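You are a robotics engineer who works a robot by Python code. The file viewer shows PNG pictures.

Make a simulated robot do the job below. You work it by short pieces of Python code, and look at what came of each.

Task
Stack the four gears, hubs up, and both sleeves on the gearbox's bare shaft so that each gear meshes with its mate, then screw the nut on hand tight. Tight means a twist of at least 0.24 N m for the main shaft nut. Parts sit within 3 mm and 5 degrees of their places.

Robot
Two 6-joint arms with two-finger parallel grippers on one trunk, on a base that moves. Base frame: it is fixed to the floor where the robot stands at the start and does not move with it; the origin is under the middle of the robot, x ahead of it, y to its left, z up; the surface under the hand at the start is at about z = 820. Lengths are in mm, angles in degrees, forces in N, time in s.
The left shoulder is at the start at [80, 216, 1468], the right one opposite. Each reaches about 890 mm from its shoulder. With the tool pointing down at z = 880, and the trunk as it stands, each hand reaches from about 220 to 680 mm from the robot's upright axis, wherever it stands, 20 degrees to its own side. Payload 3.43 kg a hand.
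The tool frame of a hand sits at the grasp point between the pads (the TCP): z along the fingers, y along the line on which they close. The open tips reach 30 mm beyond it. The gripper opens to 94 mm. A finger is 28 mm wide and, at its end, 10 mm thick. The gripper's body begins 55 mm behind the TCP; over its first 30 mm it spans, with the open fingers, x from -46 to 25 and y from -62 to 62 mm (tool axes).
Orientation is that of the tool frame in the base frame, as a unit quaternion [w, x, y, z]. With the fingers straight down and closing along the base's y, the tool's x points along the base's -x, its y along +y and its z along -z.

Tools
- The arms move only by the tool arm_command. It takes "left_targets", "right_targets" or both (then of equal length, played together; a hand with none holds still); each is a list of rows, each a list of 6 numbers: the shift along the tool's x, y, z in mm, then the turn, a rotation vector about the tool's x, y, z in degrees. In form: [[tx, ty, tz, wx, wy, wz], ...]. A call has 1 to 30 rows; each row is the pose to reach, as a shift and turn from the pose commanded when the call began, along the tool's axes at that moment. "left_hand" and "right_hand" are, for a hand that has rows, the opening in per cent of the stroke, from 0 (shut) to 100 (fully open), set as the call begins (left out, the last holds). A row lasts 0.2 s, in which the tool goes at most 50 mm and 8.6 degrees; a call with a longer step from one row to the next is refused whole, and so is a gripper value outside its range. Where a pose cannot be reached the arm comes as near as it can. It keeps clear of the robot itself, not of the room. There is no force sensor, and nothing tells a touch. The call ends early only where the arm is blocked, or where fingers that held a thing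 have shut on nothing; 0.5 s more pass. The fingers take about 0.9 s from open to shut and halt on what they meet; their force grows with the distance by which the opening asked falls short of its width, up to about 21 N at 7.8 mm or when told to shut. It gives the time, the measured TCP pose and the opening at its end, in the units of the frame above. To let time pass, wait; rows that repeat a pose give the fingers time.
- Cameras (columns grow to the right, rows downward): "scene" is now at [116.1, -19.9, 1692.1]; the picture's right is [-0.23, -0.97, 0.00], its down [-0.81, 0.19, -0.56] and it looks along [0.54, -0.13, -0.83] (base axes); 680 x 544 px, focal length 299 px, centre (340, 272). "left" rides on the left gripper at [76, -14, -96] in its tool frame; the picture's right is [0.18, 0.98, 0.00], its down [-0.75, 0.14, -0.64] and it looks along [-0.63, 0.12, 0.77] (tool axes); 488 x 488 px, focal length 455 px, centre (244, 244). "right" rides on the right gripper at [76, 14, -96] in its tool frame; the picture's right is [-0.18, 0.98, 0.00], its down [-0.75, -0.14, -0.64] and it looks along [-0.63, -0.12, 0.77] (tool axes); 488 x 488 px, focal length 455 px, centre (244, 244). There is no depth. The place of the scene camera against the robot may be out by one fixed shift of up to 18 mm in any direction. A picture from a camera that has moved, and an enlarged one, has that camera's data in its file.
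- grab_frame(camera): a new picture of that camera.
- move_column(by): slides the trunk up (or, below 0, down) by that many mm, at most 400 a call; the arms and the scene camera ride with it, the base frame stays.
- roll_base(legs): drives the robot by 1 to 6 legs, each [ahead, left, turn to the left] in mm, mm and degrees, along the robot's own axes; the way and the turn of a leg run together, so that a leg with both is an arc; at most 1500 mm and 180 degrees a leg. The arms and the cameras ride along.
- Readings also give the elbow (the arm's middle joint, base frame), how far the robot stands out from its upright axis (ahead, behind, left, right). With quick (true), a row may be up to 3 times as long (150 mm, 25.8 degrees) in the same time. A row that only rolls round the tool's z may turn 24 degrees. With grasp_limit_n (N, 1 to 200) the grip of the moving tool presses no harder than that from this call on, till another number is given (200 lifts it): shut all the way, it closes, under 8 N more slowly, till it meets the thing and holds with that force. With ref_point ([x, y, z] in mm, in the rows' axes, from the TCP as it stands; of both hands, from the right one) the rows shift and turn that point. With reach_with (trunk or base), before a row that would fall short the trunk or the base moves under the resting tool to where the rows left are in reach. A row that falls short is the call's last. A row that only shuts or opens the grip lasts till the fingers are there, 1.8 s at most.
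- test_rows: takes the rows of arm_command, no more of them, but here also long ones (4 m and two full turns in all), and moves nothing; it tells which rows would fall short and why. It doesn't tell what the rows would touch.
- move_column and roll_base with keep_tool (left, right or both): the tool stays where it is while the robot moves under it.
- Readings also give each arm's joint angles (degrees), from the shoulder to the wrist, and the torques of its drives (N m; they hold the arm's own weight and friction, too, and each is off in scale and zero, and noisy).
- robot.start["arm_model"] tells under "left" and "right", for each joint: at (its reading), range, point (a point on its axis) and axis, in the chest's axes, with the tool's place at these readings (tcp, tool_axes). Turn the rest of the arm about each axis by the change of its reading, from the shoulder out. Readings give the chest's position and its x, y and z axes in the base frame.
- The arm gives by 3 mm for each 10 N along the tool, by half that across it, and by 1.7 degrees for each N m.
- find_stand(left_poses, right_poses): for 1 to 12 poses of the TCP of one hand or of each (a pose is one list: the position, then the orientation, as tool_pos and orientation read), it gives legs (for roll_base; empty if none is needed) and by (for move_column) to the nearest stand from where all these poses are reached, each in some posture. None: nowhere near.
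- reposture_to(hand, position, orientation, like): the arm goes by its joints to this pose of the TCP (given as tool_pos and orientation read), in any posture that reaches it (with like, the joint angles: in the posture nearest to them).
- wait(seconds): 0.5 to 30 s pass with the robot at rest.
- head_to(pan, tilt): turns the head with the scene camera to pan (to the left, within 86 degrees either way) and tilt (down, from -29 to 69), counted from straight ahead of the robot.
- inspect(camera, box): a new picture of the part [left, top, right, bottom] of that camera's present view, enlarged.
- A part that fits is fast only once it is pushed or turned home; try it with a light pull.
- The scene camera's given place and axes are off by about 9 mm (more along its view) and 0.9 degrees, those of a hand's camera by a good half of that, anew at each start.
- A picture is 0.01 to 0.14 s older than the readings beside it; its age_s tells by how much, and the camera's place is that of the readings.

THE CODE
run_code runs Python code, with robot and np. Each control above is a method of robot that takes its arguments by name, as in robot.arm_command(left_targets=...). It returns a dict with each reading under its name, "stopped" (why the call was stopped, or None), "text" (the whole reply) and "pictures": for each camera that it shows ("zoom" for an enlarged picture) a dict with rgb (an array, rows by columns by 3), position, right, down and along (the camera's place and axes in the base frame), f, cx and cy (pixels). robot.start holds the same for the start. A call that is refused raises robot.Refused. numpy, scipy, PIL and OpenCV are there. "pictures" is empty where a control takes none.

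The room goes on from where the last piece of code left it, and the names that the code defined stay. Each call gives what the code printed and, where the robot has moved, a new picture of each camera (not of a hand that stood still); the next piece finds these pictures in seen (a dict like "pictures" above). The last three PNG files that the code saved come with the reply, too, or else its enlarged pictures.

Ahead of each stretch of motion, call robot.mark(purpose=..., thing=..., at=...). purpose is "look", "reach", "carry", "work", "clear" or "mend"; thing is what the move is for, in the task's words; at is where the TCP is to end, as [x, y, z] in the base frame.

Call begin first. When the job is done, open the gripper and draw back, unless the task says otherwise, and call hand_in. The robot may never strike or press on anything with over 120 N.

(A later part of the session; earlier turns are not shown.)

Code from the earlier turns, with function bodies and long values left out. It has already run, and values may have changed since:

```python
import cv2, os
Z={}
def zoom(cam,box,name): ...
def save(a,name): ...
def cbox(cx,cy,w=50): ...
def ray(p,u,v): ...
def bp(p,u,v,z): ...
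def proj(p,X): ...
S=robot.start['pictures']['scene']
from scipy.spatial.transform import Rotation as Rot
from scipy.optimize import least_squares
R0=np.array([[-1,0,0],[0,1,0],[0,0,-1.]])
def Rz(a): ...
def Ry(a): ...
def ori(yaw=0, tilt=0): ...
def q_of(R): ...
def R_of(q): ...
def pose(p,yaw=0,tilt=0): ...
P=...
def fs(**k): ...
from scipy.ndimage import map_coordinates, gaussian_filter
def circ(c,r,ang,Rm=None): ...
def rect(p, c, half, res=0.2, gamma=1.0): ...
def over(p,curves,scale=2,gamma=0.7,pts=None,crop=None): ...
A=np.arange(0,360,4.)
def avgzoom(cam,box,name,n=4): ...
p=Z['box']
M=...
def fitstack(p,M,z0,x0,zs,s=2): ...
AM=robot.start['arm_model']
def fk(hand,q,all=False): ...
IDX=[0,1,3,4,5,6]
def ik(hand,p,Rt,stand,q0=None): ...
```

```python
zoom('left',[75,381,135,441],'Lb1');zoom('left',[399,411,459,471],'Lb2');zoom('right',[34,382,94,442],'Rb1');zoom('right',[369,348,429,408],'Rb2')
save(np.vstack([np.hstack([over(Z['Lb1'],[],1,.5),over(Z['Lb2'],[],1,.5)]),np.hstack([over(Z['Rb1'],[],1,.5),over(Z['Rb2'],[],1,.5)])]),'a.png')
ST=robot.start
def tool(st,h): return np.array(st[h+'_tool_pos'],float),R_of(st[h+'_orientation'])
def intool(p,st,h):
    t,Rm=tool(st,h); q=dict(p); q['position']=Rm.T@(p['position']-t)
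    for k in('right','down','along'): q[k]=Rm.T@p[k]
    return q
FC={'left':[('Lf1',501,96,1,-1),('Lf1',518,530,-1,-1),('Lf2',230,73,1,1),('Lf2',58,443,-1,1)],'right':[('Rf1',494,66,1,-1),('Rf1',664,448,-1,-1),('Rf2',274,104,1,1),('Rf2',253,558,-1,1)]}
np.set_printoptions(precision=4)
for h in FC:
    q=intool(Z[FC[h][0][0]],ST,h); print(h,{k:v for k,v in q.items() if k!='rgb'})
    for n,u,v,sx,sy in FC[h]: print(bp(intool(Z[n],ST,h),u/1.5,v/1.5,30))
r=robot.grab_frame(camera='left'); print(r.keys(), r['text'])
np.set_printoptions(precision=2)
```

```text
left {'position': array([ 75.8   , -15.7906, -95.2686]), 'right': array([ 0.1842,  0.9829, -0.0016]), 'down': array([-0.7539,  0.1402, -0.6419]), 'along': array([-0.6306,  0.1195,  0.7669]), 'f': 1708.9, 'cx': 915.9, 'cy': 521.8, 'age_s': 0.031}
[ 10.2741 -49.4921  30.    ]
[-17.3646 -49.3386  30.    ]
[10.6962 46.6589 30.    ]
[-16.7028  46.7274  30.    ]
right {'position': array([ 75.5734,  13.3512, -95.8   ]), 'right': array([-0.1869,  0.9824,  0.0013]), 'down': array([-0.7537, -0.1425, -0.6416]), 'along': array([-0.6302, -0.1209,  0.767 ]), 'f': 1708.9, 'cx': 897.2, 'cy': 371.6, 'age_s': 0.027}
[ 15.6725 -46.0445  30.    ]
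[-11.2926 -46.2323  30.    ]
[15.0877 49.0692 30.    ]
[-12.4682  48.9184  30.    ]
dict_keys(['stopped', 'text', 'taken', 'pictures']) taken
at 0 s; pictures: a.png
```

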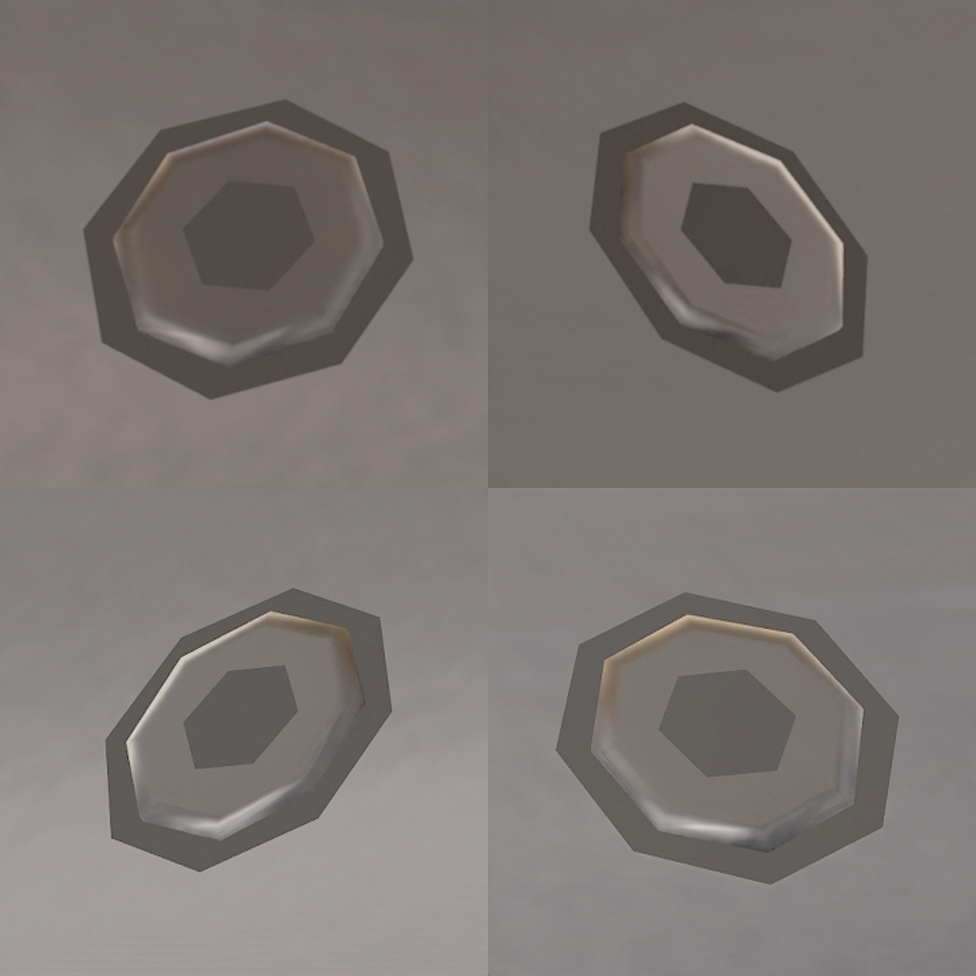

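```python
def orth(M):
    u,s,v=np.linalg.svd(M); return u@v
NOM={'left':(np.array([75.7,-14.3,-95.7]),orth(np.array([[0.1852,0.9827,0],[-0.7538,0.1415,-0.6417],[-0.6304,0.1195,0.767]]).T)),
     'right':(np.array([75.7,14.3,-95.7]),orth(np.array([[-0.1852,0.9827,0],[-0.7538,-0.1415,-0.6417],[-0.6304,-0.1195,0.767]]).T))}
CAL={'left':np.zeros(6),'right':np.zeros(6),'scene':np.zeros(6)}
def mk(p,pos,Rc):
    q=dict(p); q['position']=pos; q['right'],q['down'],q['along']=Rc.T; return q
def tcam(p,h,c=None):
    c=CAL[h] if c is None else c
    return mk(p,NOM[h][0]+c[:3],Rot.from_rotvec(np.radians(c[3:])).as_matrix()@NOM[h][1])
def wcam(p,h,T,c=None):
    q=tcam(p,h,c); return mk(p,T[0]+T[1]@q['position'],T[1]@np.array([q['right'],q['down'],q['along']]).T)
BO={'left':[('Lb1',249,235,-1),('Lb2',248.3,235.5,1)],'right':[('Rb1',241,229.5,-1),('Rb2',239.5,235,1)]}
def selfres(cl,cr,g):
    a,py,bx,by,bz=g; out=[]
    for h,c in(('left',cl),('right',cr)):
        for n,u,v,sx,sy in FC[h]:
            out+=list((proj(tcam(Z[n],h,c),[a*sx,py*sy,30])-[u/1.5,v/1.5])*455/Z[n]['f']/(0.4 if sx>0 else 1.0))
        for n,u,v,sy in BO[h]:
            out+=list((proj(tcam(Z[n],h,c),[bx,by*sy,bz])-[u,v])*455/Z[n]['f']/0.2)
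        out+=list(c[:3]/3)+list(c[3:]/0.5)
    return out+[(a-14)/0.5,(py-47.3)/0.5,(bx-25)/1]
f=least_squares(lambda x:selfres(x[:6],x[6:12],x[12:]),np.r_[np.zeros(12),14,47.3,25,20,-80])
print(f.x,f.fun); print(np.sqrt(np.diag(np.linalg.inv(f.jac.T@f.jac))))
CAL['left']=f.x[:6];CAL['right']=f.x[6:12];GG=f.x[12:]
def edges(p,c,r,ang,w=1.0,Rm=None,sign=0,sig=1.0,minc=0):
    im=gaussian_filter(np.sqrt(p['rgb'].astype(float)),(sig,sig,0)); ds=np.linspace(-w,w,41); out=[]
    for a in ang:
        X=np.array([circ(c,r+d,np.array([a]),Rm)[0] for d in ds]); uv=proj(p,X)
        if uv.min()<1 or uv[:,0].max()>im.shape[1]-1 or uv[:,1].max()>im.shape[0]-1: continue
        v=np.stack([map_coordinates(im[...,k],[uv[:,1]-.5,uv[:,0]-.5],order=1) for k in range(3)],-1)
        g=np.gradient(gaussian_filter(v,(1.5,0)),axis=0); g=np.linalg.norm(g,axis=1) if sign==0 else sign*g.sum(1)
        i=int(np.argmax(g))
        if 1<i<39 and g[i]>minc: out.append(uv[i])
    return np.array(out)
def bpa(p,uv,z):
    uv=np.asarray(uv,float); d=p['along']+((uv[:,0]-p['cx'])/p['f'])[:,None]*p['right']+((uv[:,1]-p['cy'])/p['f'])[:,None]*p['down']
    return p['position']+d*((z-p['position'][2])/d[:,2])[:,None]
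def fitc(p,uv,c,r,free='z'):
    def res(x):
        z,rr=(x[2],r) if free=='z' else ((c[2],x[2]) if free=='r' else (c[2],r))
        return np.linalg.norm(bpa(p,uv,z)[:,:2]-x[:2],axis=1)-rr
    f=least_squares(res,[c[0],c[1],c[2] if free=='z' else r],loss='cauchy',f_scale=0.15)
    return f.x,np.median(abs(f.fun))
pl=wcam(Z['L0'],'left',tool(ST,'left')); pr=wcam(Z['R0'],'right',tool(ST,'right'))
ims=[]
for p,uv,c in((pl,[(141,175),(226,92),(324,195),(241,278),(168,243),(298,255)],[603,185,844]),(pr,[(84,270),(243,107),(399,268),(243,433)],[481,-303,838])):
    x,e=fitc(p,uv,c,17.5); E=edges(p,x,17.5,A); x,e=fitc(p,E,x,17.5); print(x,e,fitc(p,E,c,17.5,'r'))
    E2=edges(p,x,11.2,A,0.7); print('bore',fitc(p,E2,x,11.2,'r'))
    ims.append(over(p,[circ(x,17.5,A)],1.5,pts=E2))
save(np.hstack(ims),'a.png')
```

```text
[  2.7    0.46   1.66  -0.04  -0.01   0.33  -1.61  -2.47   0.16   0.18  -0.09  -0.23  13.65  47.56  24.55  21.3  -64.15] [ 0.3   0.    0.04 -0.18 -0.38 -0.2  -0.16  0.34 -0.04 -0.04  0.06  0.06  0.9   0.15  0.55 -0.09 -0.01  0.66 -0.4  -0.13  0.34  0.63  0.31  0.22  0.08 -0.52
  0.05  0.04 -0.06 -0.06 -0.54 -0.82  0.05  0.37 -0.19 -0.45 -0.69  0.51 -0.45]
[0.87 0.32 1.11 0.07 0.29 0.11 0.84 0.27 1.11 0.07 0.28 0.09 0.15 0.39 0.67 0.32 0.85]
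[573.22 148.19 840.7 ] 0.028597167258109124 (array([572.05, 148.43,  17.27]), np.float64(0.028530581992233905))
bore (array([573.09, 148.23,  11.19]), np.float64(0.04003369351723851))
Traceback (most recent call last):
  File "code10", line 49, in <module>
    x,e=fitc(p,uv,c,17.5); E=edges(p,x,17.5,A); x,e=fitc(p,E,x,17.5); print(x,e,fitc(p,E,c,17.5,'r'))
                                                    ~~~~^^^^^^^^^^^^
  File "code10", line 44, in fitc
    f=least_squares(res,[c[0],c[1],c[2] if free=='z' else r],loss='cauchy',f_scale=0.15)
  File "code10", line 43, in res
    return np.linalg.norm(bpa(p,uv,z)[:,:2]-x[:2],axis=1)-rr
                          ~~~^^^^^^^^
  File "code10", line 38, in bpa
    uv=np.asarray(uv,float); d=p['along']+((uv[:,0]-p['cx'])/p['f'])[:,None]*p['right']+((uv[:,1]-p['cy'])/p['f'])[:,None]*p['down']
                                            ~~^^^^^
IndexError: too many indices for array: array is 1-dimensional, but 2 were indexed
at 0 s; pictures: none, as the robot has not moved
```

```python
def fitc(p,uv,c,r,free='z'):
    def res(x):
        z,rr=(x[2],r) if free=='z' else ((c[2],x[2]) if free=='r' else (c[2],r))
        return np.linalg.norm(bpa(p,uv,z)[:,:2]-x[:2],axis=1)-rr
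    f=least_squares(res,[c[0],c[1],c[2] if free!='r' else r],loss='soft_l1',f_scale=0.5)
    f=least_squares(res,f.x,loss='cauchy',f_scale=0.15)
    return f.x,round(float(np.median(abs(f.fun))),3)
ims=[];E0={}
for nm,p,uv,c in(('g3',pl,[(141,175),(226,92),(324,195),(241,278),(168,243),(298,255)],[573,148,844]),('s2',pr,[(84,270),(243,107),(399,268),(243,433)],[455,-330,838])):
    x,e=fitc(p,uv,c,17.5); E=edges(p,x,17.5,A,0.5); x,e=fitc(p,E,x,17.5); print(x,e,fitc(p,E,c,17.5,'r')); E0[nm]=E
    E2=edges(p,x,11.2,A,0.7); print('bore',fitc(p,E2,x,11.2,'r'))
    ims.append(over(p,[circ(x,17.5,A),circ(x-[0,0,12 if nm=='g3' else 18],17.5,A)],1.5,pts=E2))
save(np.hstack(ims),'a.png')
p=wcam(Z['R0b'],'right',tool(ST,'right')); print(bp(p,119,441,828))
# fingertips as the scene camera should show them
ims=[]
for n,h in(('gripR','right'),('gripL','left')):
    t,Rm=tool(ST,h); ims.append(over(Z[n],[t+np.array([[sx*14,sy*47.5,30] for sx in(1,-1) for sy in (1,-1)])@Rm.T,t+np.array([[GG[2],sy*GG[3],GG[4]] for sy in (1,-1)])@Rm.T],1.2))
save(np.hstack(ims),'b.png')
```

```text
[573.26 148.17 840.6 ] 0.032 (array([572.05, 148.42,  17.26]), 0.032)
bore (array([573.12, 148.22,  11.2 ]), 0.034)
[ 456.76 -331.    844.58] 0.075 (array([ 458.89, -331.4 ,   17.96]), 0.076)
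bore (array([ 456.27, -330.92,   11.23]), 0.097)
[ 545.61 -278.15  828.  ]
at 0 s; pictures: a.png, b.png
```

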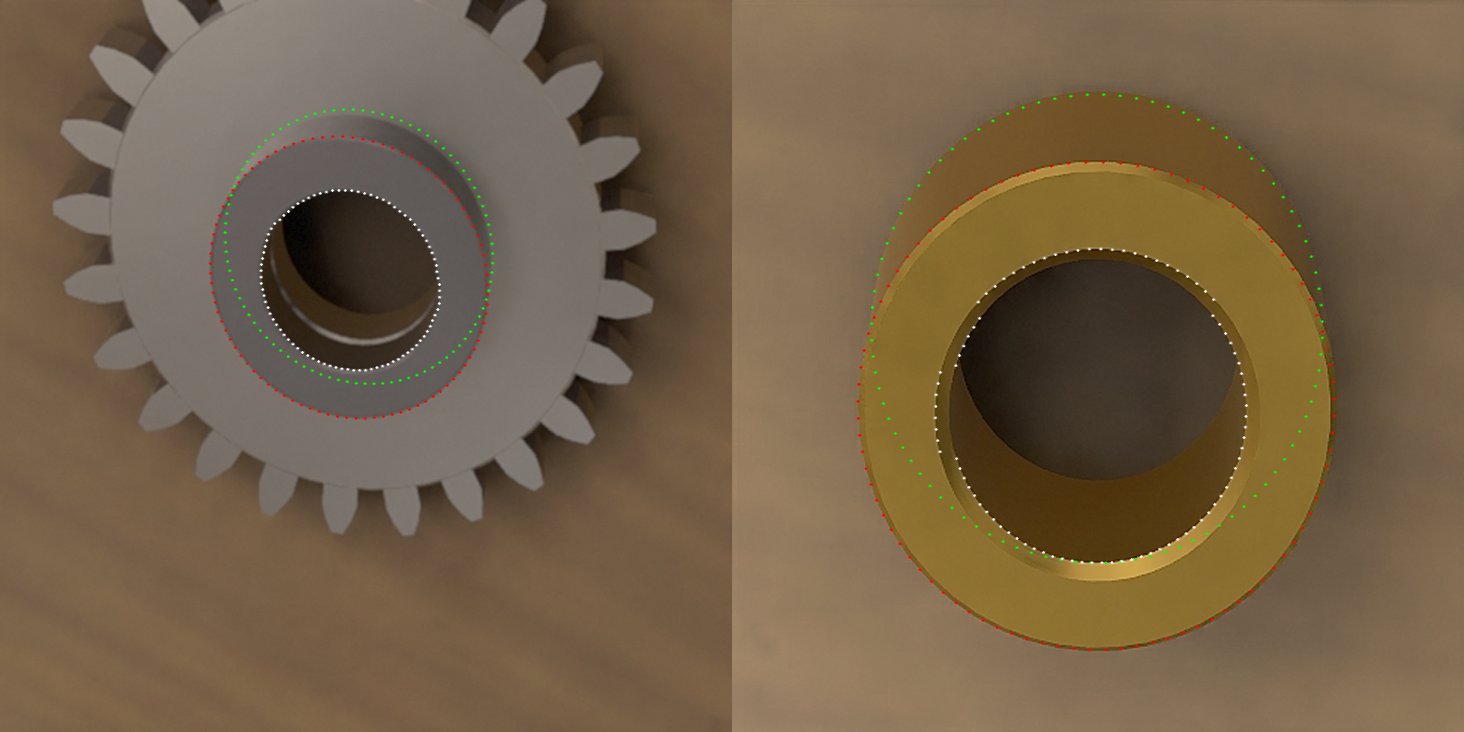

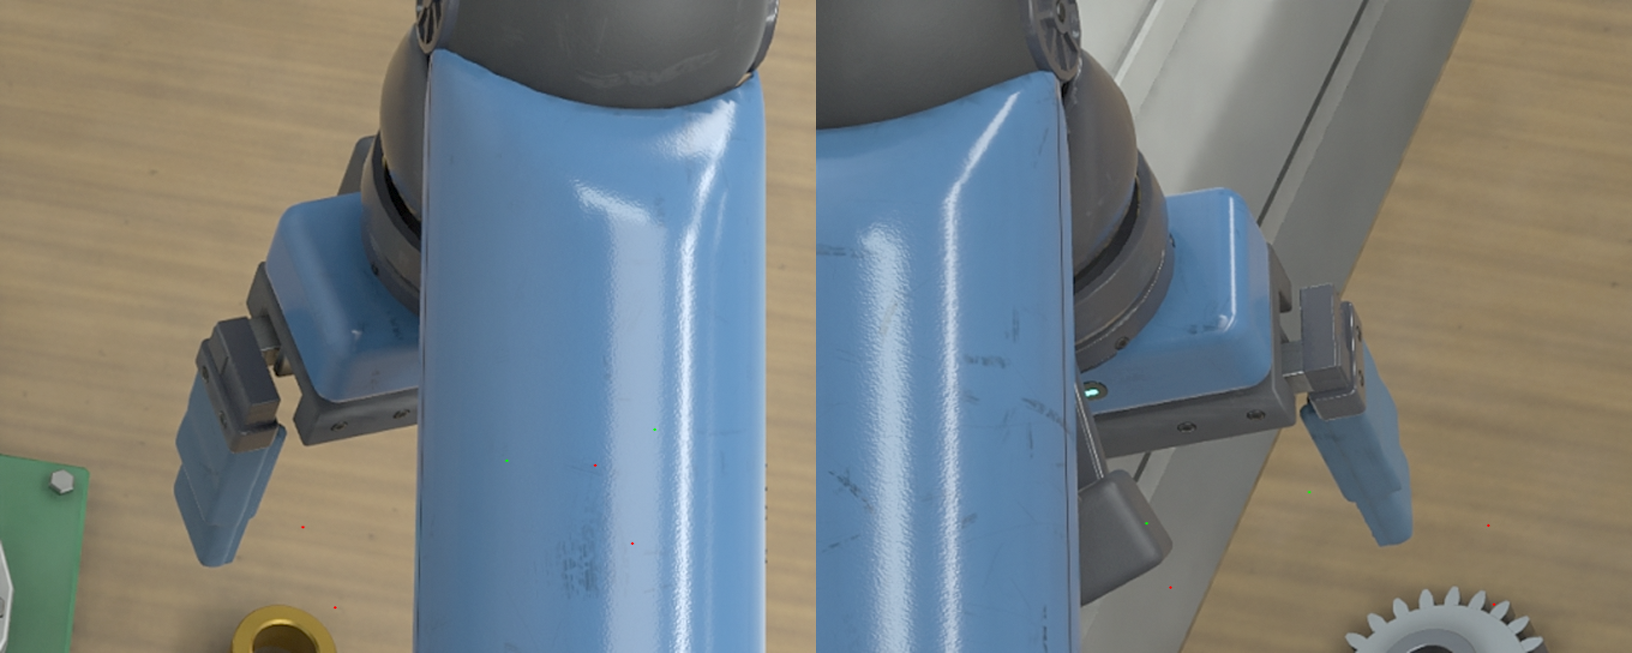

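```python
def scam(p,c=None):
    c=CAL['scene'] if c is None else c
    Rc=orth(np.array([p['right'],p['down'],p['along']]).T)
    return mk(p,p['position']+Rc@c[:3],Rc@Rot.from_rotvec(np.radians(c[3:])).as_matrix())
# centres of the top circles in the scene pictures
SC={}
for k,z,r in(('g1',844,17.6),('g2',844,17.6),('g3',844,18),('g4',844,17.6),('s1',829,18.2),('s2',838,18.2),('nut',833,10.2)):
    u,v={'g1':(343,238),'g2':(331,240),'g3':(331,246),'g4':(332,229),'s1':(348,252),'s2':(346,255),'nut':(345,265)}[k]
    c=bp(Z[k],u,v,z); E=edges(Z[k],c,r,A,1.0,sig=1.5); x,e=fitc(Z[k],E,c,r,'r'); SC[k]=proj(Z[k],[x[0],x[1],z]); print(k,x,e,SC[k])
pb=wcam(Z['R0b'],'right',tool(ST,'right'))
g3uv=proj(pl,[572.05,148.42,844]); s2uv=proj(pr,[458.89,-331.4,838])
def res(x):
    c=x[:6]; o=[]
    def add(n,X,uv,s=0.2): o.extend((proj(scam(Z[n],c),X)-np.array(uv))*299/Z[n]['f']/s)
    t,Rm=tool(ST,'right'); add('gripR',t+Rm@[GG[2],GG[3],GG[4]],(401/1.2,413/1.2),.3)
    t,Rm=tool(ST,'left'); add('gripL',t+Rm@[GG[2],-GG[3],GG[4]],(371/1.2,427/1.2),.3); add('gripL',t+Rm@[14,-47.5,30],(563/1.2,546/1.2),.5)
    add('g3',bp(pl,*g3uv,x[6]+23),SC['g3'],.3); add('s2',bp(pr,*s2uv,x[6]+18),SC['s2'],.3); add('gripR',bp(pb,119,441,x[7]),(62.5/1.2,481/1.2),.4)
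    p=scam(Z['box'],c)
    for a,b in(((855,700,860),(917,240,971)),((332,655,848),(336,85,983))):
        X=bp(p,a[0]/2,a[1]/2,a[2]); X[2]=b[2]; o.append((proj(p,X)[0]-b[0]/2)/1.5)
    return np.r_[o,c[:3]/12,c[3:]/1.0,(x[6]-820)/3,(x[7]-828)/5]
f=least_squares(res,np.r_[np.zeros(6),820,828]); print(f.x,f.fun); CAL['scene']=f.x[:6]
for k,z in(('g1',843),('g2',843),('g3',843),('g4',843),('s1',829),('s2',838),('nut',833)):
    P[k]=bp(scam(Z[k]),*SC[k],z+f.x[6]-820)[:2]; print(k,P[k])
p=scam(Z['box'])
xm=fitstack(p,M,860,[540,-160],[900,925,960,975])
xs=fitstack(p,[[(205,655),(332,766),(459,655),(243,735),(422,733)],[(120,680),(330,872),(200,828),(180,545)],[(262,85),(336,23),(410,85),(336,146)],[(245,650),(332,727),(420,650)],[(248,150),(336,228),(425,150)],[(240,190),(336,270),(432,190)]],848,[570,-100],[842,980,848,965,955])
P['sh']=xs[:2];P['mate']=xm[:2]
for uv in [(207,347),(300,366),(413,387),(305,108),(269,187)]: print(uv,bp(scam(S),*uv,820))
for uv in [(267,394),(404,420)]: print('leg',bp(scam(S),*uv,0))
pb_=scam(Z['base'])
for uv in [(188,375),(220,340),(262,320),(335,297),(420,281),(470,287),(510,315),(524,342),(262,326),(444,333)]: print('base',bp(pb_,*uv,200))
```

```text
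g1 [ 742.42 -176.31   17.63] 0.093 [341.76 237.95]
g2 [783.08  21.16  17.87] 0.121 [330.35 239.61]
g3 [600.56 184.08  17.87] 0.069 [329.24 245.71]
g4 [952.58 -12.64  17.64] 0.149 [331.63 229.47]
s1 [1046.64 -135.35   18.54] 0.219 [347.29 252.22]
s2 [ 481.58 -303.6    18.2 ] 0.122 [346.13 254.52]
nut [525.4   96.56  10.27] 0.05 [344.5  265.38]
[ 11.6    9.62   5.05  -0.41   1.3   -0.6  820.74 830.1 ] [ 0.12 -0.02 -0.21  0.08  0.21  0.13  0.28 -0.14 -0.06 -0.04 -0.25  0.1  -0.12  0.12  0.97  0.8   0.42 -0.41  1.3  -0.6   0.25  0.42]
g1 [ 713.76 -205.22]
g2 [750.79 -11.18]
g3 [572.05 148.66]
g4 [915.24 -44.89]
s1 [1007.43 -165.6 ]
s2 [ 458.6  -331.39]
nut [499.12  63.46]
[ 517.52 -190.48  901.69  925.85  958.27  969.9    41.33   33.38   26.39   18.9     8.99] 0.4297165697367164
[ 543.58 -129.31  841.39  982.88  849.    968.43  960.77   16.21   27.45    8.25   11.15   10.09   11.02] 0.1080755322923357
(207, 347) [483.75 260.86 820.  ]
(300, 366) [368.44   4.17 820.  ]
(413, 387) [ 241.63 -291.66  820.  ]
(305, 108) [1728.86 -239.72  820.  ]
(269, 187) [1139.6    13.22  820.  ]
leg [508.97 229.49   0.  ]
leg [ 226.65 -437.02    0.  ]
base [192.99 246.16 200.  ]
base [229.33 191.5  200.  ]
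base [241.96 121.29 200.  ]
base [247.53  -2.   200.  ]
base [ 238.36 -146.64  200.  ]
base [ 210.4  -226.81  200.  ]
base [ 155.51 -280.07  200.  ]
base [ 113.45 -290.49  200.  ]
base [233.44 122.49 200.  ]
base [ 155.64 -166.15  200.  ]
at 0 s; pictures: none, as the robot has not moved
```

```python
from scipy.spatial.transform import Slerp
CMD={'left':(np.array([561.8,180.4,1000.]),R0.copy()),'right':(np.array([449.6,-327.3,1000.]),R0.copy())}
def rows_of(h,poses):
    t,Rm=CMD[h]; return [[float(v) for v in np.r_[Rm.T@(np.array(p)-t),np.degrees(Rot.from_matrix(Rm.T@Rr).as_rotvec())]] for p,Rr in poses]
def test(h,poses):
    try: return robot.test_rows(**{h+'_targets':rows_of(h,poses)})['text']
    except robot.Refused as e: return 'REF '+str(e)
def eq(p,Rt,st):
    x,y,hd,z=st; Rb=Rz(hd); return Rb.T@(np.array(p,float)-[x,y,z])+[0,0,1467.5],Rb.T@Rt
for st in [(185,-20,-30)]:
    for hand,k,z,yaw,tilt,cz in [('left','g1',863,-100,0,1468),('left','sh',1033,-110,0,1503),('left','sh',1033,-110,0,1468),('left','sh',932,-110,0,1503),('right','s2',856,0,0,1503),('right','sh',1025,50,0,1503),('left','g2',863,-100,0,1503),('left','g3',863,-90,0,1503),('left','g3',1000,-90,0,1503),('left','nut',852,-60,0,1503),('left','nut',980,-60,0,1503),('left','g4',863,-60,0,1380),('left','s1',852,-24,15,1220),('left','sh',1020,-55,15,1420),('right','nut',852,30,0,1503)]:
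        print(hand,k,z,cz,*ik(hand,[*P[k],z],ori(yaw,tilt),(*st,cz)),test(hand,[eq([*P[k],z],ori(yaw,tilt),(*st,cz))]).replace('\n',' | '))
tn=np.array([.916,-.401,0]);tt=np.array([.401,.916,0])
for uv in [(235,368),(196,478),(361,45),(340,108)]: X=bp(scam(S),*uv,0); print('wall foot',X,X@tn,X@tt)
```

```text
left g1 863 1468 [-13.35  22.78   0.    59.28   0.   -82.07 -56.66] 0.0 [ 488.75    7.12 1148.46] every row is in reach
left sh 1033 1503 [ -24.65   -4.25    0.    118.9     0.01 -114.67  -55.34] 0.0 [ 367.71  118.63 1139.08] every row is in reach
left sh 1033 1468 [ -24.65   -5.26    0.    124.63    0.   -115.    -55.34] 18.2 [ 363.99  123.87 1103.96] left hand would fall short: row 1 (row 1: joint 5 at its end (1 is at the shoulder); short by 118.0 mm and 43.0 degrees; no clear posture reaches the last pose from here; it does with the base 200.0 mm ahead and 0.0 to the left; it does with the tool turned by [3.0, -15.0, 0.0] degrees about the base axes; with reach_with the robot looks for a place from which the rows are in reach)
left sh 932 1503 [-24.65  -6.71   0.   102.99   0.01 -96.3  -55.34] 0.0 [ 358.63  131.42 1138.98] every row is in reach
right s2 856 1503 [-14.8   -3.69   0.    86.18   0.01 -82.5  -15.2 ] 0.0 [ 159.47 -250.11 1139.17] every row is in reach
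right sh 1025 1503 [ -46.43   10.71    0.     99.69    0.02 -110.4   -33.57] 0.0 [ 245.74 -217.15 1154.  ] every row is in reach
left g2 863 1503 [ 10.45  10.89   0.    70.07  -0.   -80.98 -80.45] 0.0 [ 460.72   91.79 1154.37] every row is in reach
left g3 863 1503 [ 35.9  -21.31   0.   102.69  -0.01 -81.39 -95.9 ] 0.0 [ 265.25  116.91 1152.13] left hand would fall short: row 1 (row 1: the arm would meet the robot's body; short by 39.0 mm and 6.0 degrees; no clear posture reaches the last pose from here; it does with the base 0.0 mm ahead and 100.0 to the left; it does with the tool turned by [-8.0, 13.0, 0.0] degrees about the base axes; with reach_with the robot looks for a place from which the rows are in reach)
left g3 1000 1503 [  35.9   -22.49    0.    128.27   -0.01 -105.79  -95.9 ] 0.0 [ 258.08  116.18 1154.21] left hand would fall short: row 1 (row 1: the arm would meet the robot's body; short by 37.0 mm and 6.0 degrees; no clear posture reaches the last pose from here; it does with the base 0.0 mm ahead and 100.0 to the left; it does with the tool turned by [13.0, 8.0, 0.0] degrees about the base axes; with reach_with the robot looks for a place from which the rows are in reach)
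left nut 852 1503 [  5.19 -29.77   0.   105.66  -0.   -75.91 -35.19] 0.0 [ 227.77  188.89 1170.23] every row is in reach
left nut 980 1503 [  5.19 -33.38   0.   130.87  -0.   -97.51 -35.19] 0.0 [ 208.99  197.58 1180.2 ] every row is in reach
left g4 863 1380 [ 12.75  41.09   0.    44.09  -0.   -85.2  -42.75] 0.0 [ 616.03   47.99 1131.49] every row is in reach
left s1 852 1220 [  5.6   62.21   0.    28.32  -0.11 -75.54   0.42] 0.0 [ 669.52  -12.69 1084.04] every row is in reach
left sh 1020 1420 [ -24.57   -8.14    0.    135.18    0.12 -112.05   -0.36] 0.0 [ 353.36  138.82 1056.23] every row is in reach
right nut 852 1503 [-71.29  23.15   0.    49.99   0.02 -73.14  11.29] 0.0 [ 278.84 -129.97 1184.55] right hand would fall short: row 1 (row 1: the arm would meet the robot's body; short by 149.0 mm and 14.0 degrees; no clear posture reaches the last pose from here; it does with the base 0.0 mm ahead and 200.0 to the left; with reach_with the robot looks for a place from which the rows are in reach)
wall foot [684.39 387.38   0.  ] 471.5645183836306 629.2785491179419
wall foot [216.37 581.75   0.  ] -35.08774248357309 619.6483338045502
wall foot [ 4713.45 -1451.08    -0.  ] 4899.404513192638 560.9022821149065
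wall foot [3201.69 -801.66    0.  ] 3254.210524271403 549.5544093030585
at 0 s; pictures: scene
```

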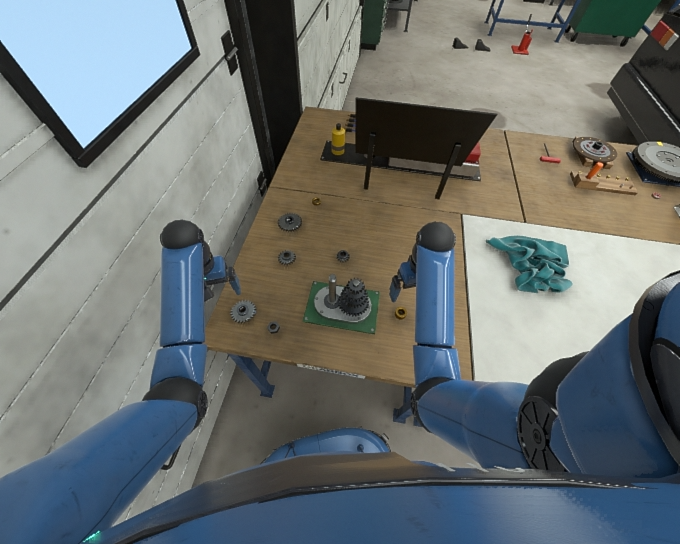

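```python
for st in [(165,10,-30),(160,20,-32),(150,25,-35),(170,25,-30)]:
    sh=np.array(st[:2])+(Rz(st[2])@[79.7,215.7,0])[:2]
    print(st,{k:int(np.linalg.norm(P[k]-sh)) for k in P})
    for hand,k,z,yaw,tilt,cz,d in [('left','g1',863,-100,0,1468,0),('left','sh',1033,-110,0,1503,0),('right','sh',1025,50,0,1503,0),('right','sh',935,50,0,1503,15),('left','g3',863,-90,0,1503,0),('left','g3',1000,-90,0,1503,0),('left','g3',900,-90,0,1503,15),('left','nut',852,-60,0,1503,15),('left','s1',852,-24,20,1200,0)]:
        X=[P[k][0],P[k][1]+d,z]
        print('  ',hand,k,z,d,*ik(hand,X,ori(yaw,tilt),(*st,cz))[:2],test(hand,[eq(X,ori(yaw,tilt),(*st,cz))])[:110])
```

```text
(165, 10, -30) {'g1': 519, 'g2': 442, 'g3': 230, 'g4': 607, 's1': 739, 's2': 502, 'nut': 182, 'sh': 350, 'mate': 389}
   left g1 863 0 [-14.24  31.01   0.    45.74   0.   -76.77 -55.76] 0.0 every row is in reach
   left sh 1033 0 [ -24.82    1.31    0.    112.85    0.01 -114.17  -55.17] 0.0 every row is in reach
   right sh 1025 0 [ -41.8    12.56    0.     97.19    0.02 -109.75  -38.2 ] 0.0 every row is in reach
   right sh 935 15 [-43.76  11.8    0.    81.97   0.02 -93.78 -36.24] 0.0 every row is in reach
   left g3 863 0 [ 27.94 -18.42   0.   100.62  -0.   -82.22 -87.94] 0.0 every row is in reach
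   left g3 1000 0 [  27.94  -19.24    0.    125.99   -0.01 -106.77  -87.94] 0.0 every row is in reach
   left g3 900 15 [ 31.67 -19.56   0.   108.22  -0.01 -88.68 -91.67] 0.0 left hand would fall short: row 1 (row 1: the arm would meet the robot's body; short by 14.0 mm and 2.0 degree
   left nut 852 15 [  3.49 -26.14   0.   103.69  -0.   -77.56 -33.49] 0.0 every row is in reach
   left s1 852 0 [  3.96  71.     0.    12.48  -0.78 -63.02   2.27] 2.6 left hand would fall short: row 1 (row 1: the arm is stretched; short by 5.0 mm and 0.0 degrees; the last pose
(160, 20, -32) {'g1': 521, 'g2': 443, 'g3': 230, 'g4': 609, 's1': 741, 's2': 505, 'nut': 184, 'sh': 353, 'mate': 392}
   left g1 863 0 [-12.53  31.72   0.    44.51   0.   -76.24 -55.47] 0.0 every row is in reach
   left sh 1033 0 [ -23.18    1.77    0.    112.31    0.01 -114.1   -54.82] 0.0 every row is in reach
   right sh 1025 0 [ -41.98   14.18    0.     94.95    0.02 -109.13  -40.02] 0.0 every row is in reach
   right sh 935 15 [-43.9   13.49   0.    79.67   0.02 -93.16 -38.1 ] 0.0 every row is in reach
   left g3 863 0 [ 29.01 -18.39   0.   100.61  -0.01 -82.23 -87.01] 0.0 every row is in reach
   left g3 1000 0 [  29.01  -19.22    0.    125.97   -0.01 -106.77  -87.01] 0.0 every row is in reach
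   left g3 900 15 [ 32.74 -19.57   0.   108.23  -0.01 -88.68 -90.74] 0.0 left hand would fall short: row 1 (row 1: the arm would meet the robot's body; short by 18.0 mm and 3.0 degree
   left nut 852 15 [  4.4  -25.89   0.   103.54  -0.   -77.67 -32.4 ] 0.0 every row is in reach
   left s1 852 0 [  5.67  70.99   0.    12.48  -0.89 -62.8    2.59] 3.8 left hand would fall short: row 1 (row 1: the arm is stretched; short by 7.0 mm and 0.0 degrees; the last pose
(150, 25, -35) {'g1': 520, 'g2': 444, 'g3': 233, 'g4': 610, 's1': 741, 's2': 501, 'nut': 184, 'sh': 351, 'mate': 389}
   left g1 863 0 [ -8.94  31.39   0.    45.09   0.   -76.49 -56.06] 0.0 every row is in reach
   left sh 1033 0 [ -19.35    1.44    0.    112.69    0.   -114.15  -55.65] 0.0 every row is in reach
   right sh 1025 0 [ -43.55   17.33    0.     90.44    0.02 -107.78  -41.45] 0.0 every row is in reach
   right sh 935 15 [-45.4   16.93   0.    74.82   0.02 -91.75 -39.6 ] 0.0 every row is in reach
   left g3 863 0 [ 33.21 -17.99   0.   100.3   -0.01 -82.33 -88.21] 0.0 left hand would fall short: row 1 (row 1: the arm would meet the robot's body; short by 10.0 mm and 2.0 degree
   left g3 1000 0 [  33.2   -18.77    0.    125.64   -0.01 -106.89  -88.21] 0.0 left hand would fall short: row 1 (row 1: the arm would meet the robot's body; short by 12.0 mm and 2.0 degree
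   left g3 900 15 [ 36.89 -19.1    0.   107.89  -0.01 -88.8  -91.89] 0.0 left hand would fall short: row 1 (row 1: the arm would meet the robot's body; short by 29.0 mm and 4.0 degree
   left nut 852 15 [  9.18 -25.82   0.   103.5   -0.   -77.7  -34.18] 0.0 every row is in reach
   left s1 852 0 [  9.14  70.99   0.    12.48  -0.71 -62.72   2.07] 4.2 left hand would fall short: row 1 (row 1: the arm is stretched; short by 9.0 mm and 1.0 degrees; the last pose
(170, 25, -30) {'g1': 526, 'g2': 443, 'g3': 226, 'g4': 608, 's1': 741, 's2': 515, 'nut': 186, 'sh': 359, 'mate': 400}
   left g1 863 0 [-15.79  33.     0.    42.26   0.   -75.28 -54.21] 0.0 every row is in reach
   left sh 1033 0 [ -26.85    2.77    0.    111.14    0.01 -113.93  -53.15] 0.0 every row is in reach
   right sh 1025 0 [ -39.93   11.37    0.     98.8     0.02 -110.18  -40.07] 0.0 every row is in reach
   right sh 935 15 [-41.94  10.43   0.    83.8    0.02 -94.23 -38.06] 0.0 every row is in reach
   left g3 863 0 [ 24.1  -19.02   0.   101.06  -0.   -82.06 -84.1 ] 0.0 every row is in reach
   left g3 1000 0 [  24.1   -19.91    0.    126.48   -0.   -106.58  -84.1 ] 0.0 every row is in reach
   left g3 900 15 [ 27.9  -20.33   0.   108.78  -0.   -88.47 -87.9 ] 0.0 left hand would fall short: row 1 (row 1: the arm would meet the robot's body; short by 6.0 mm and 1.0 degrees
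   left nut 852 15 [ -1.54 -25.7    0.   103.43   0.   -77.74 -28.46] 0.0 every row is in reach
   left s1 852 0 [  2.62  70.99   0.    12.48  -1.29 -62.72   3.75] 4.3 left hand would fall short: row 1 (row 1: the arm is stretched; short by 9.0 mm and 1.0 degrees; the last pose
at 0 s; pictures: scene
```

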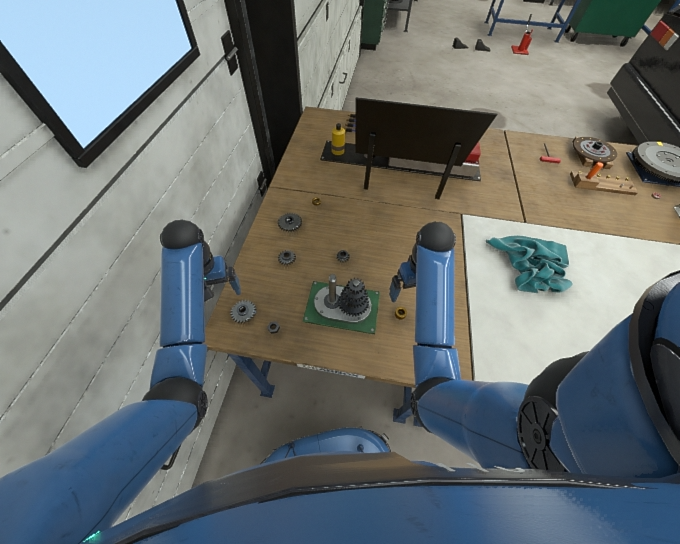

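```python
LOG=[]
def brief(r,hands=('left','right')):
    print('t',r['time_s'],'stopped',r['stopped'],'base',r['robot x, y, heading'],'chest',r['chest position'])
    for h in hands:
        t,Rm=tool(r,h); c=CMD[h]
        print(' ',h,t,'d',t-c[0],'rot',np.degrees(Rot.from_matrix(Rm@c[1].T).as_rotvec()),'w',r[h+'_width'],'\n    q',r[h+'_joint angles'],'tq',r[h+'_joint torques'])
robot.mark(purpose='reach',thing='smallest gear',at=[714,-205,863])
r=robot.roll_base(legs=[[170,48,-25]]); ST=r
print(r['text'])
for c,p in r['pictures'].items(): print(c,{k:v for k,v in p.items() if k!='rgb'})
```

```text
time_s: 2.4
left_tool_pos: [760.9, -63.8, 999.7]
left_orientation: [0.001, 0.216, 0.976, 0.0]
left_width: 94.0
left_joint angles: [-4.2, 21.9, 0.0, 85.5, 0.0, -107.4, 4.2]
left_joint torques: [1.44, 14.74, 0.41, 6.57, 0.02, 0.05, 0.09]
left_elbow: [484.4, 86.0, 1144.1]
right_tool_pos: [443.9, -476.0, 1001.0]
right_orientation: [-0.001, 0.216, 0.976, 0.0]
right_width: 94.0
right_joint angles: [16.8, 6.9, 0.0, 106.5, 0.0, -113.5, -16.8]
right_joint torques: [0.14, 10.72, -0.71, 6.68, -0.04, 0.09, 0.07]
right_elbow: [217.8, -272.2, 1110.9]
trunk travel left (down, up): [-799.0, 41.0]
robot x, y, heading: [176.0, 11.3, -25.0]
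stands out: [607.0, 382.0, 348.0, 389.0]
chest position: [174.3, 10.5, 1468.1]
chest axes: [[0.9068, -0.4216, 0.0012], [0.4216, 0.9068, -0.0001], [-0.001, 0.0006, 1.0]]
head pan, tilt: [-13.0, 56.2]
at 2 s; pictures: scene, right, left
```

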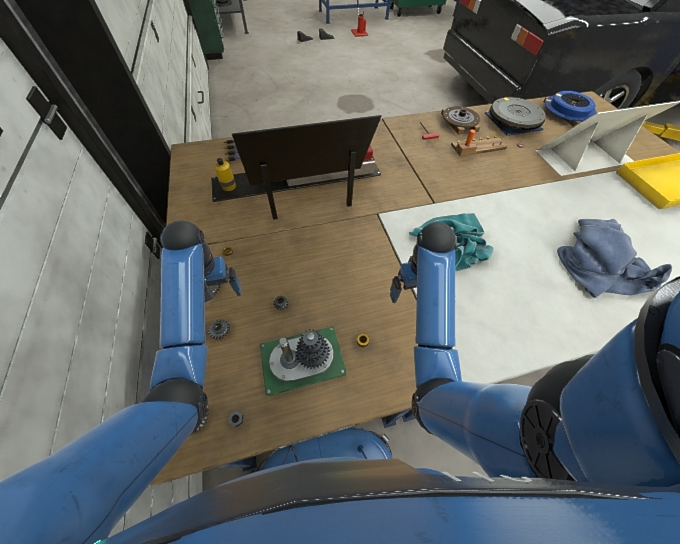

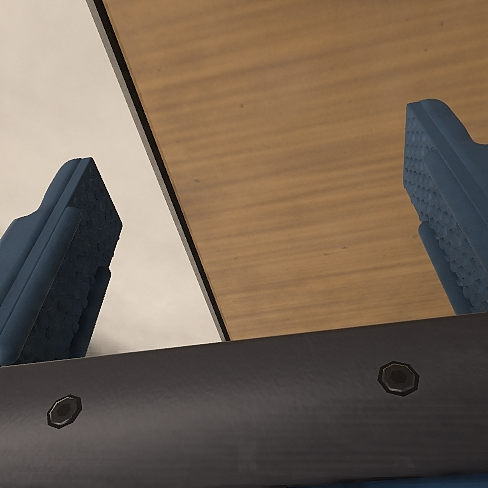

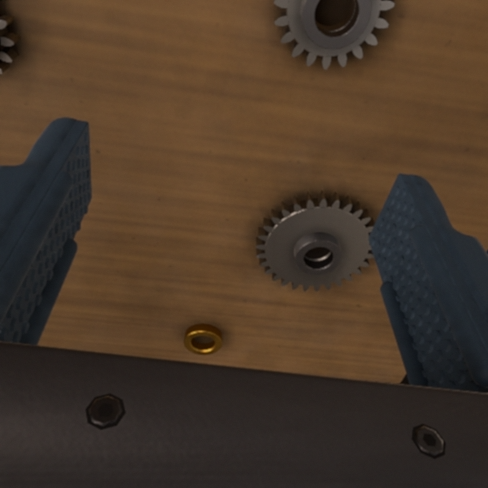

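```python
print(r['pictures'].keys())
for c,p in seen.items(): print(c,{k:v for k,v in p.items() if k!='rgb'})
ST0=robot.start; ST1=r
Rb=Rz(-24.97); 
off=np.mean([np.array(r[h+'_tool_pos'])-Rb@CMD[h][0] for h in CMD],0); off[2]=0; print(off)
for h in CMD: CMD[h]=(Rb@CMD[h][0]+off,Rb@CMD[h][1])
brief(r)
def look(cam,X,half,name,T=None,n=1):
    # enlarged picture round the point X, about half mm to each side; gives the corrected camera
    g=robot.grab_frame(camera=cam)['pictures'][cam]
    cor=(lambda p:scam(p)) if cam=='scene' else (lambda p:wcam(p,cam,T or tool(ST,cam)))
    q=cor(g); u,v=proj(q,X); d=(np.array(X)-q['position'])@q['along']; w=half*q['f']/d
    H,W=g['rgb'].shape[:2]
    if cam=='scene': k=int(np.ceil(2*w/4)); bw,bh=5*k,4*k
    else: bw=bh=min(int(2*w),W)
    l=int(np.clip(u-bw/2,0,W-bw)); t=int(np.clip(v-bh/2,0,H-bh))
    p=avgzoom(cam,[l,t,l+bw,t+bh],name,n); p['cam']=cam
    if cam!='scene': p['T']=T or tool(ST,cam)
    return cor(p)
HT={'g1':843.7,'g2':843.7,'g3':843.7,'g4':843.7,'s1':829.7,'s2':838.7,'nut':833.7}
SC1={};ims=[]
for k,rr in(('g1',17.25),('g2',17.25),('s1',18),('s2',18),('nut',10)):
    c=[*P[k],HT[k]]; p=look('scene',c,45,k+'_1'); E=edges(p,c,rr,A,2.5,sig=1.5); x,e=fitc(p,E,c,rr,'r'); SC1[k]=proj(p,[x[0],x[1],c[2]]); print(k,P[k],x,e)
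    ims.append(over(p,[circ(c,rr,A),circ([x[0],x[1],c[2]],x[2],A)],0.7))
p=look('scene',[530,-160,910],70,'box_1',n=3); ims.append(over(p,[],0.7))
save(np.vstack([np.hstack(ims[:3]),np.hstack(ims[3:])]),'a.png')
MZ=[860,901.7,925.8,958.3]; MN=[30,25,20,15]
save(over(p,[circ([*P['sh'],983],8.25,A),circ([*P['sh'],848],16.2,A)]+[circ([*P['mate'],z],1.5*n-3.75,A) for z,n in zip(MZ,MN)],2,.55),'b.png')
ims=[]
for k,rr in(('g2',17.25),('g4',17.25),('s1',18)):
    c=[*P[k],HT[k]]; p=look('left',c,40,k+'_L1'); ims.append(over(p,[circ(c,rr,A)],1))
save(np.hstack(ims),'c.png')
```

```text
dict_keys([])
scene {'position': array([ 270.6,  -56.1, 1692.3]), 'right': array([-0.62, -0.79, -0.  ]), 'down': array([-0.65,  0.51, -0.56]), 'along': array([ 0.44, -0.34, -0.83]), 'f': 298.6, 'cx': 340.0, 'cy': 272.0, 'age_s': 0.037}
right {'position': array([ 379.8, -430.7, 1097.6]), 'right': array([0.58, 0.81, 0.  ]), 'down': array([ 0.62, -0.45,  0.64]), 'along': array([ 0.52, -0.37, -0.77]), 'f': 455.3, 'cx': 244.0, 'cy': 244.0, 'age_s': 0.036}
left {'position': array([ 686.3,  -44.8, 1096.1]), 'right': array([ 0.25,  0.97, -0.  ]), 'down': array([ 0.74, -0.19,  0.64]), 'along': array([ 0.62, -0.16, -0.77]), 'f': 455.3, 'cx': 244.0, 'cy': 244.0, 'age_s': 0.04}
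[174.97  10.16   0.  ]
t 2.4 stopped None base [176.0, 11.3, -25.0] chest [174.3, 10.5, 1468.1]
  left [760.9 -63.8 999.7] d [ 0.48 -0.34 -0.3 ] rot [-0.02 -0.11  0.01] w 94.0 
    q [-4.2, 21.9, 0.0, 85.5, 0.0, -107.4, 4.2] tq [1.44, 14.74, 0.41, 6.57, 0.02, 0.05, 0.09]
  right [ 443.9 -476.  1001. ] d [-0.48  0.34  1.  ] rot [0.02 0.11 0.01] w 94.0 
    q [16.8, 6.9, 0.0, 106.5, 0.0, -113.5, -16.8] tq [0.14, 10.72, -0.71, 6.68, -0.04, 0.09, 0.07]
g1 [ 713.76 -205.22] [ 711.78 -204.65   17.45] 0.081
g2 [750.79 -11.18] [748.85 -10.53  17.48] 0.112
s1 [1007.43 -165.6 ] [1005.35 -164.94   18.02] 0.05
s2 [ 458.6  -331.39] [ 456.22 -330.79   17.72] 0.165
nut [499.12  63.46] [496.83  64.28  10.02] 0.069
at 2 s; pictures: a.png, b.png, c.png
```

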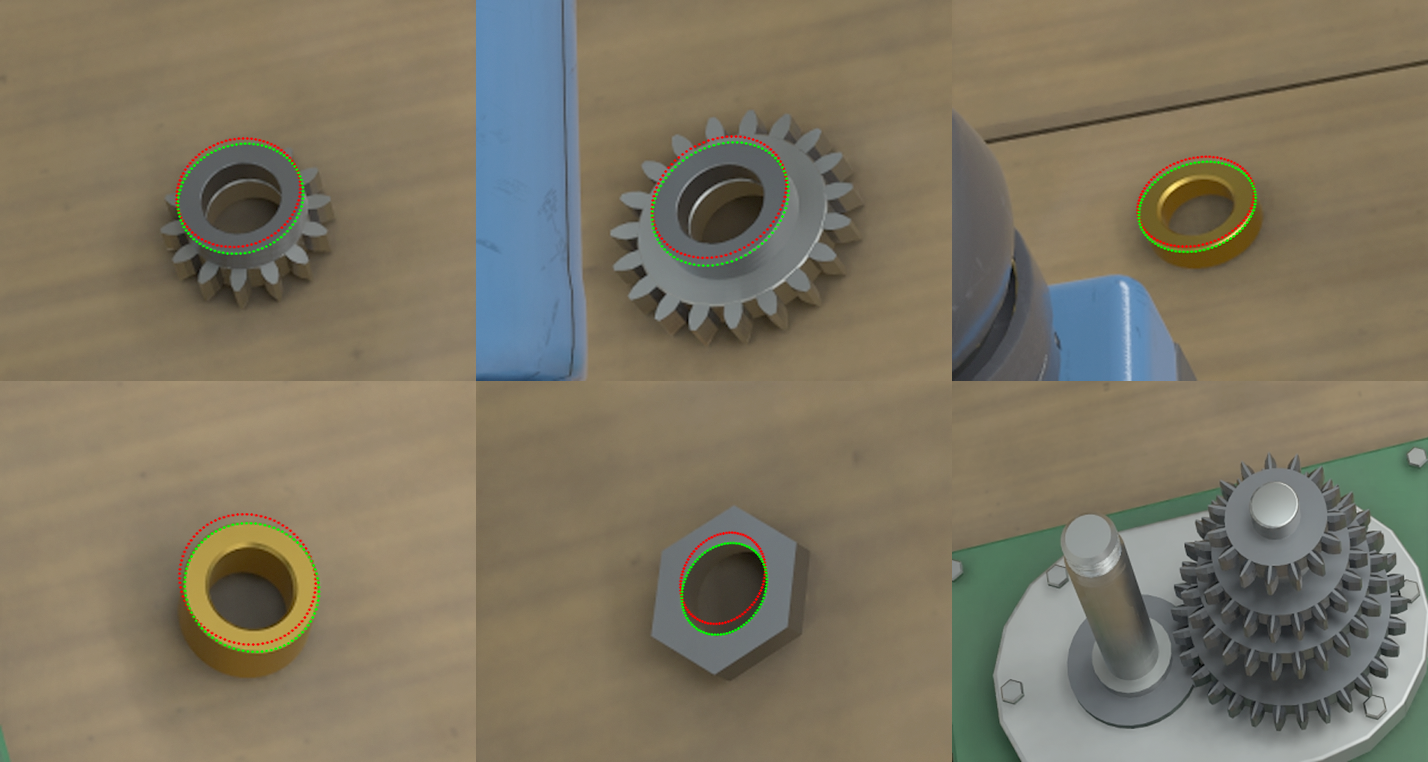

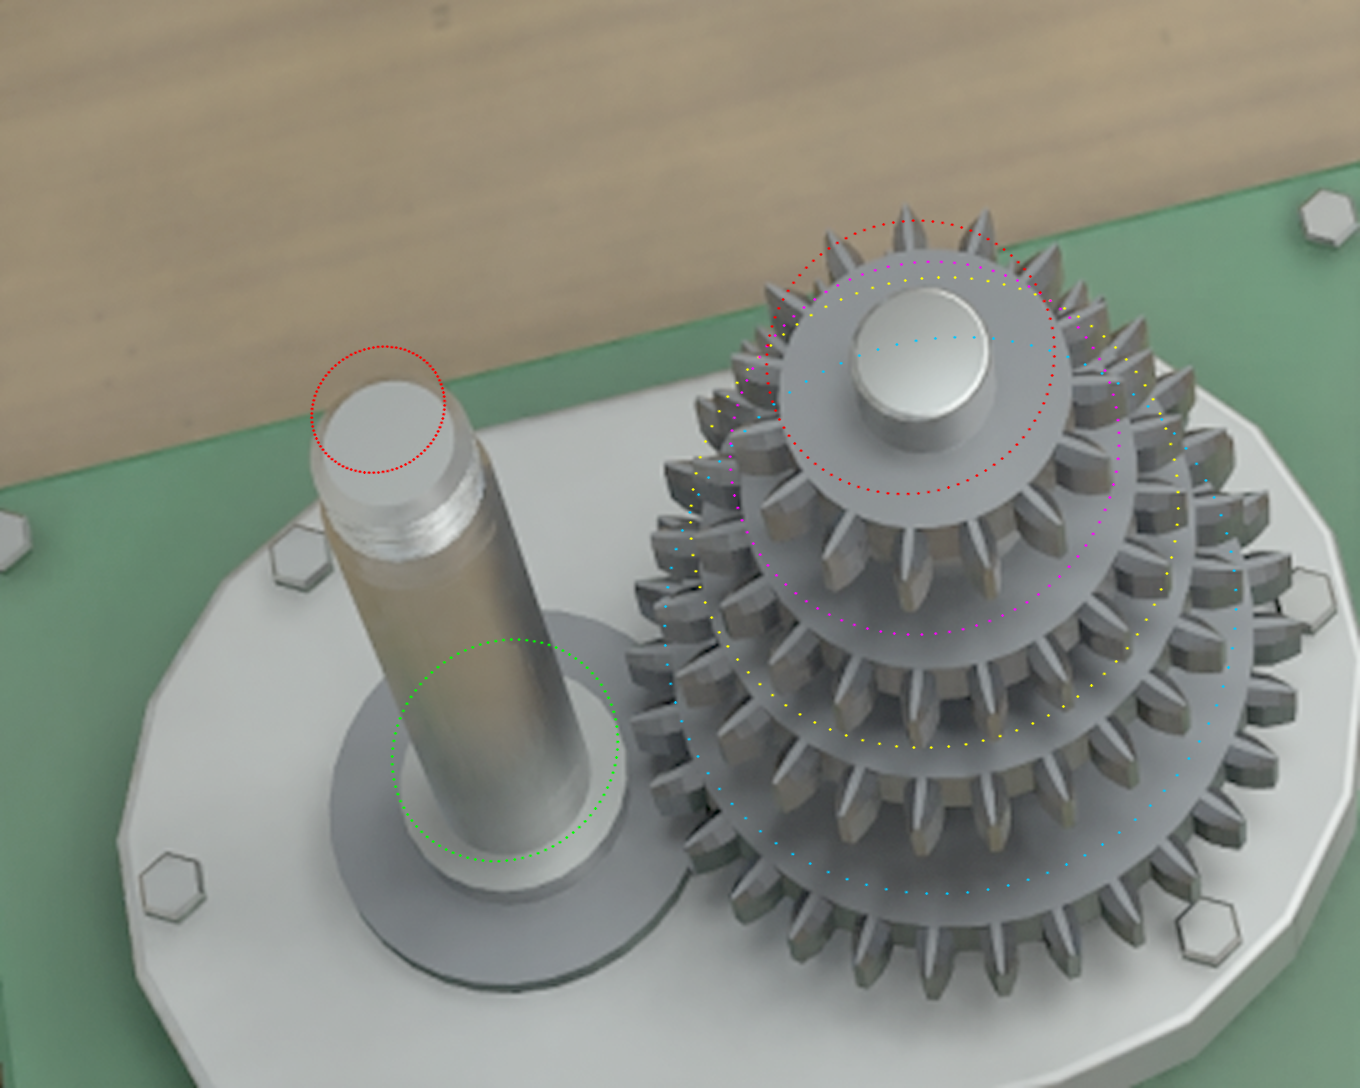

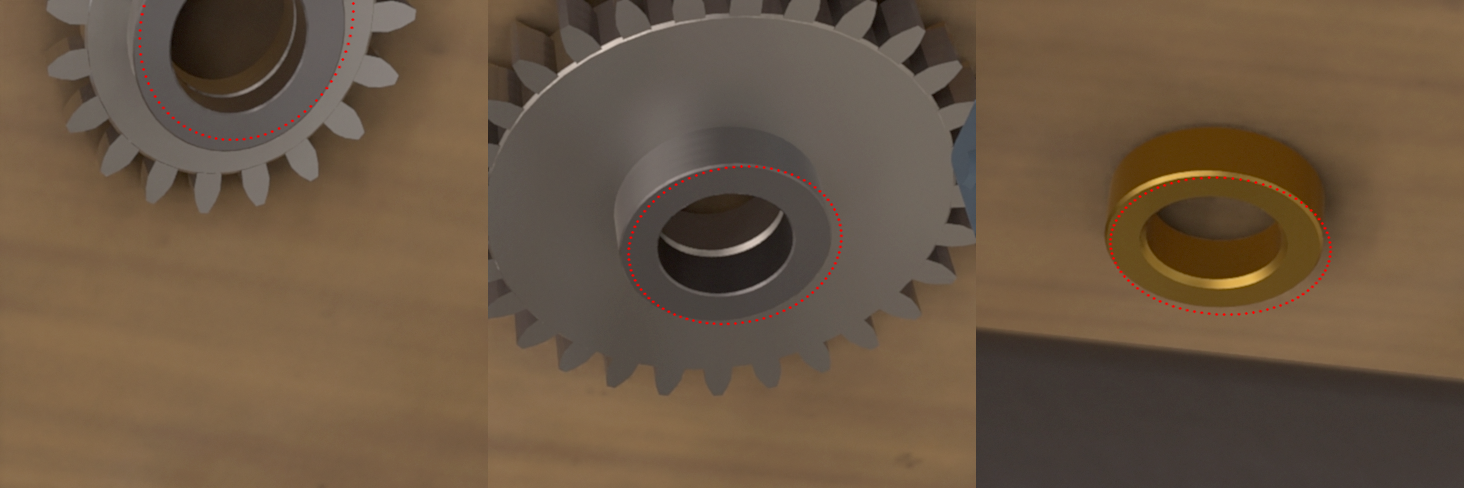

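```python
def plan(h,way,v=45,w=8,blend=40,ease=True,nmin=1):
    pts=[CMD[h]]+[(np.array(p,float),Rr) for p,Rr in way]
    # dense path with rounded corners; 4th number runs through the way points for the orientation
    K=[np.r_[p,i] for i,(p,_) in enumerate(pts)]; D=[K[0]]
    for i in range(1,len(K)-1):
        la=np.linalg.norm((K[i]-K[i-1])[:3]); lb=np.linalg.norm((K[i+1]-K[i])[:3])
        b=blend[i-1] if np.ndim(blend) else blend
        a=K[i]+(K[i-1]-K[i])*min(.5,b/max(la,1e-6)); c=K[i]+(K[i+1]-K[i])*min(.5,b/max(lb,1e-6))
        D+=list(np.linspace(D[-1],a,20)[1:]); D+=[(1-s)**2*a+2*s*(1-s)*K[i]+s*s*c for s in np.linspace(0,1,20)[1:]]
    D+=list(np.linspace(D[-1],K[-1],20)[1:]); D=np.array(D); D[:,3]=np.clip(D[:,3],0,len(K)-1)
    sl=Slerp(np.arange(len(pts)),Rot.from_matrix([Rr for _,Rr in pts])); Rs=sl(D[:,3])
    ds=np.maximum(np.linalg.norm(np.diff(D[:,:3],axis=0),axis=1)/v,np.degrees((Rs[1:]*Rs[:-1].inv()).magnitude())/w)+1e-9
    s=np.r_[0,np.cumsum(ds)]; n=max(nmin,1)
    while True:
        wt=np.ones(n)
        if ease and n>=3: wt[0]=.5; wt[-1]=.35
        if ease and n>=5: wt[-2]=.75
        if wt.sum()>=s[-1]: break
        n+=1
    out=[]
    for u in np.cumsum(wt)/wt.sum()*s[-1]:
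        k=[np.interp(u,s,D[:,j]) for j in range(4)]; out.append((np.array(k[:3]),sl(k[3]).as_matrix()))
    return out
def run(h,poses,width=None,show=True,**kw):
    global ST
    a={h+'_targets':rows_of(h,poses)}
    if width is not None: a[h+'_hand']=float(np.clip(width/0.94,0,100))
    r=robot.arm_command(**a,**kw); ST=r; CMD[h]=(poses[-1][0].copy(),poses[-1][1].copy())
    LOG.append((h,CMD[h],{k:v for k,v in r.items() if k!='pictures'}))
    if show or r['stopped']: brief(r,(h,))
    if r['stopped']: print(r['text']); raise RuntimeError('stopped')
    return r
def go(h,way,width=None,v=45,w=8,blend=40,nmin=1,**kw): return run(h,plan(h,way,v,w,blend,nmin=nmin),width,**kw)
P['g1']=np.array([713.,-206.])
way=[([*(P['g1']+[3,10]),950],ori(-98)),([*P['g1'],900],ori(-105))]
ps=plan('left',way); print(len(ps),test('left',ps))
robot.mark(purpose='reach',thing='smallest gear',at=[713,-206,864])
r=run('left',ps,width=56)
print(r['pictures'].keys())
```

```text
12 every row is in reach
t 5.4 stopped None base [176.1, 11.2, -25.0] chest [175.6, 10.1, 1467.7]
  left [ 715.1 -204.9  900.6] d [2.1 1.1 0.6] rot [-0.23  0.11 -0.02] w 56.3 
    q [-20.2, 31.3, 0.0, 52.3, 0.1, -83.5, -59.9] tq [0.97, 17.69, 0.3, 6.53, -0.13, 0.05, 0.07]
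dict_keys([])
at 5 s; pictures: scene, left
```

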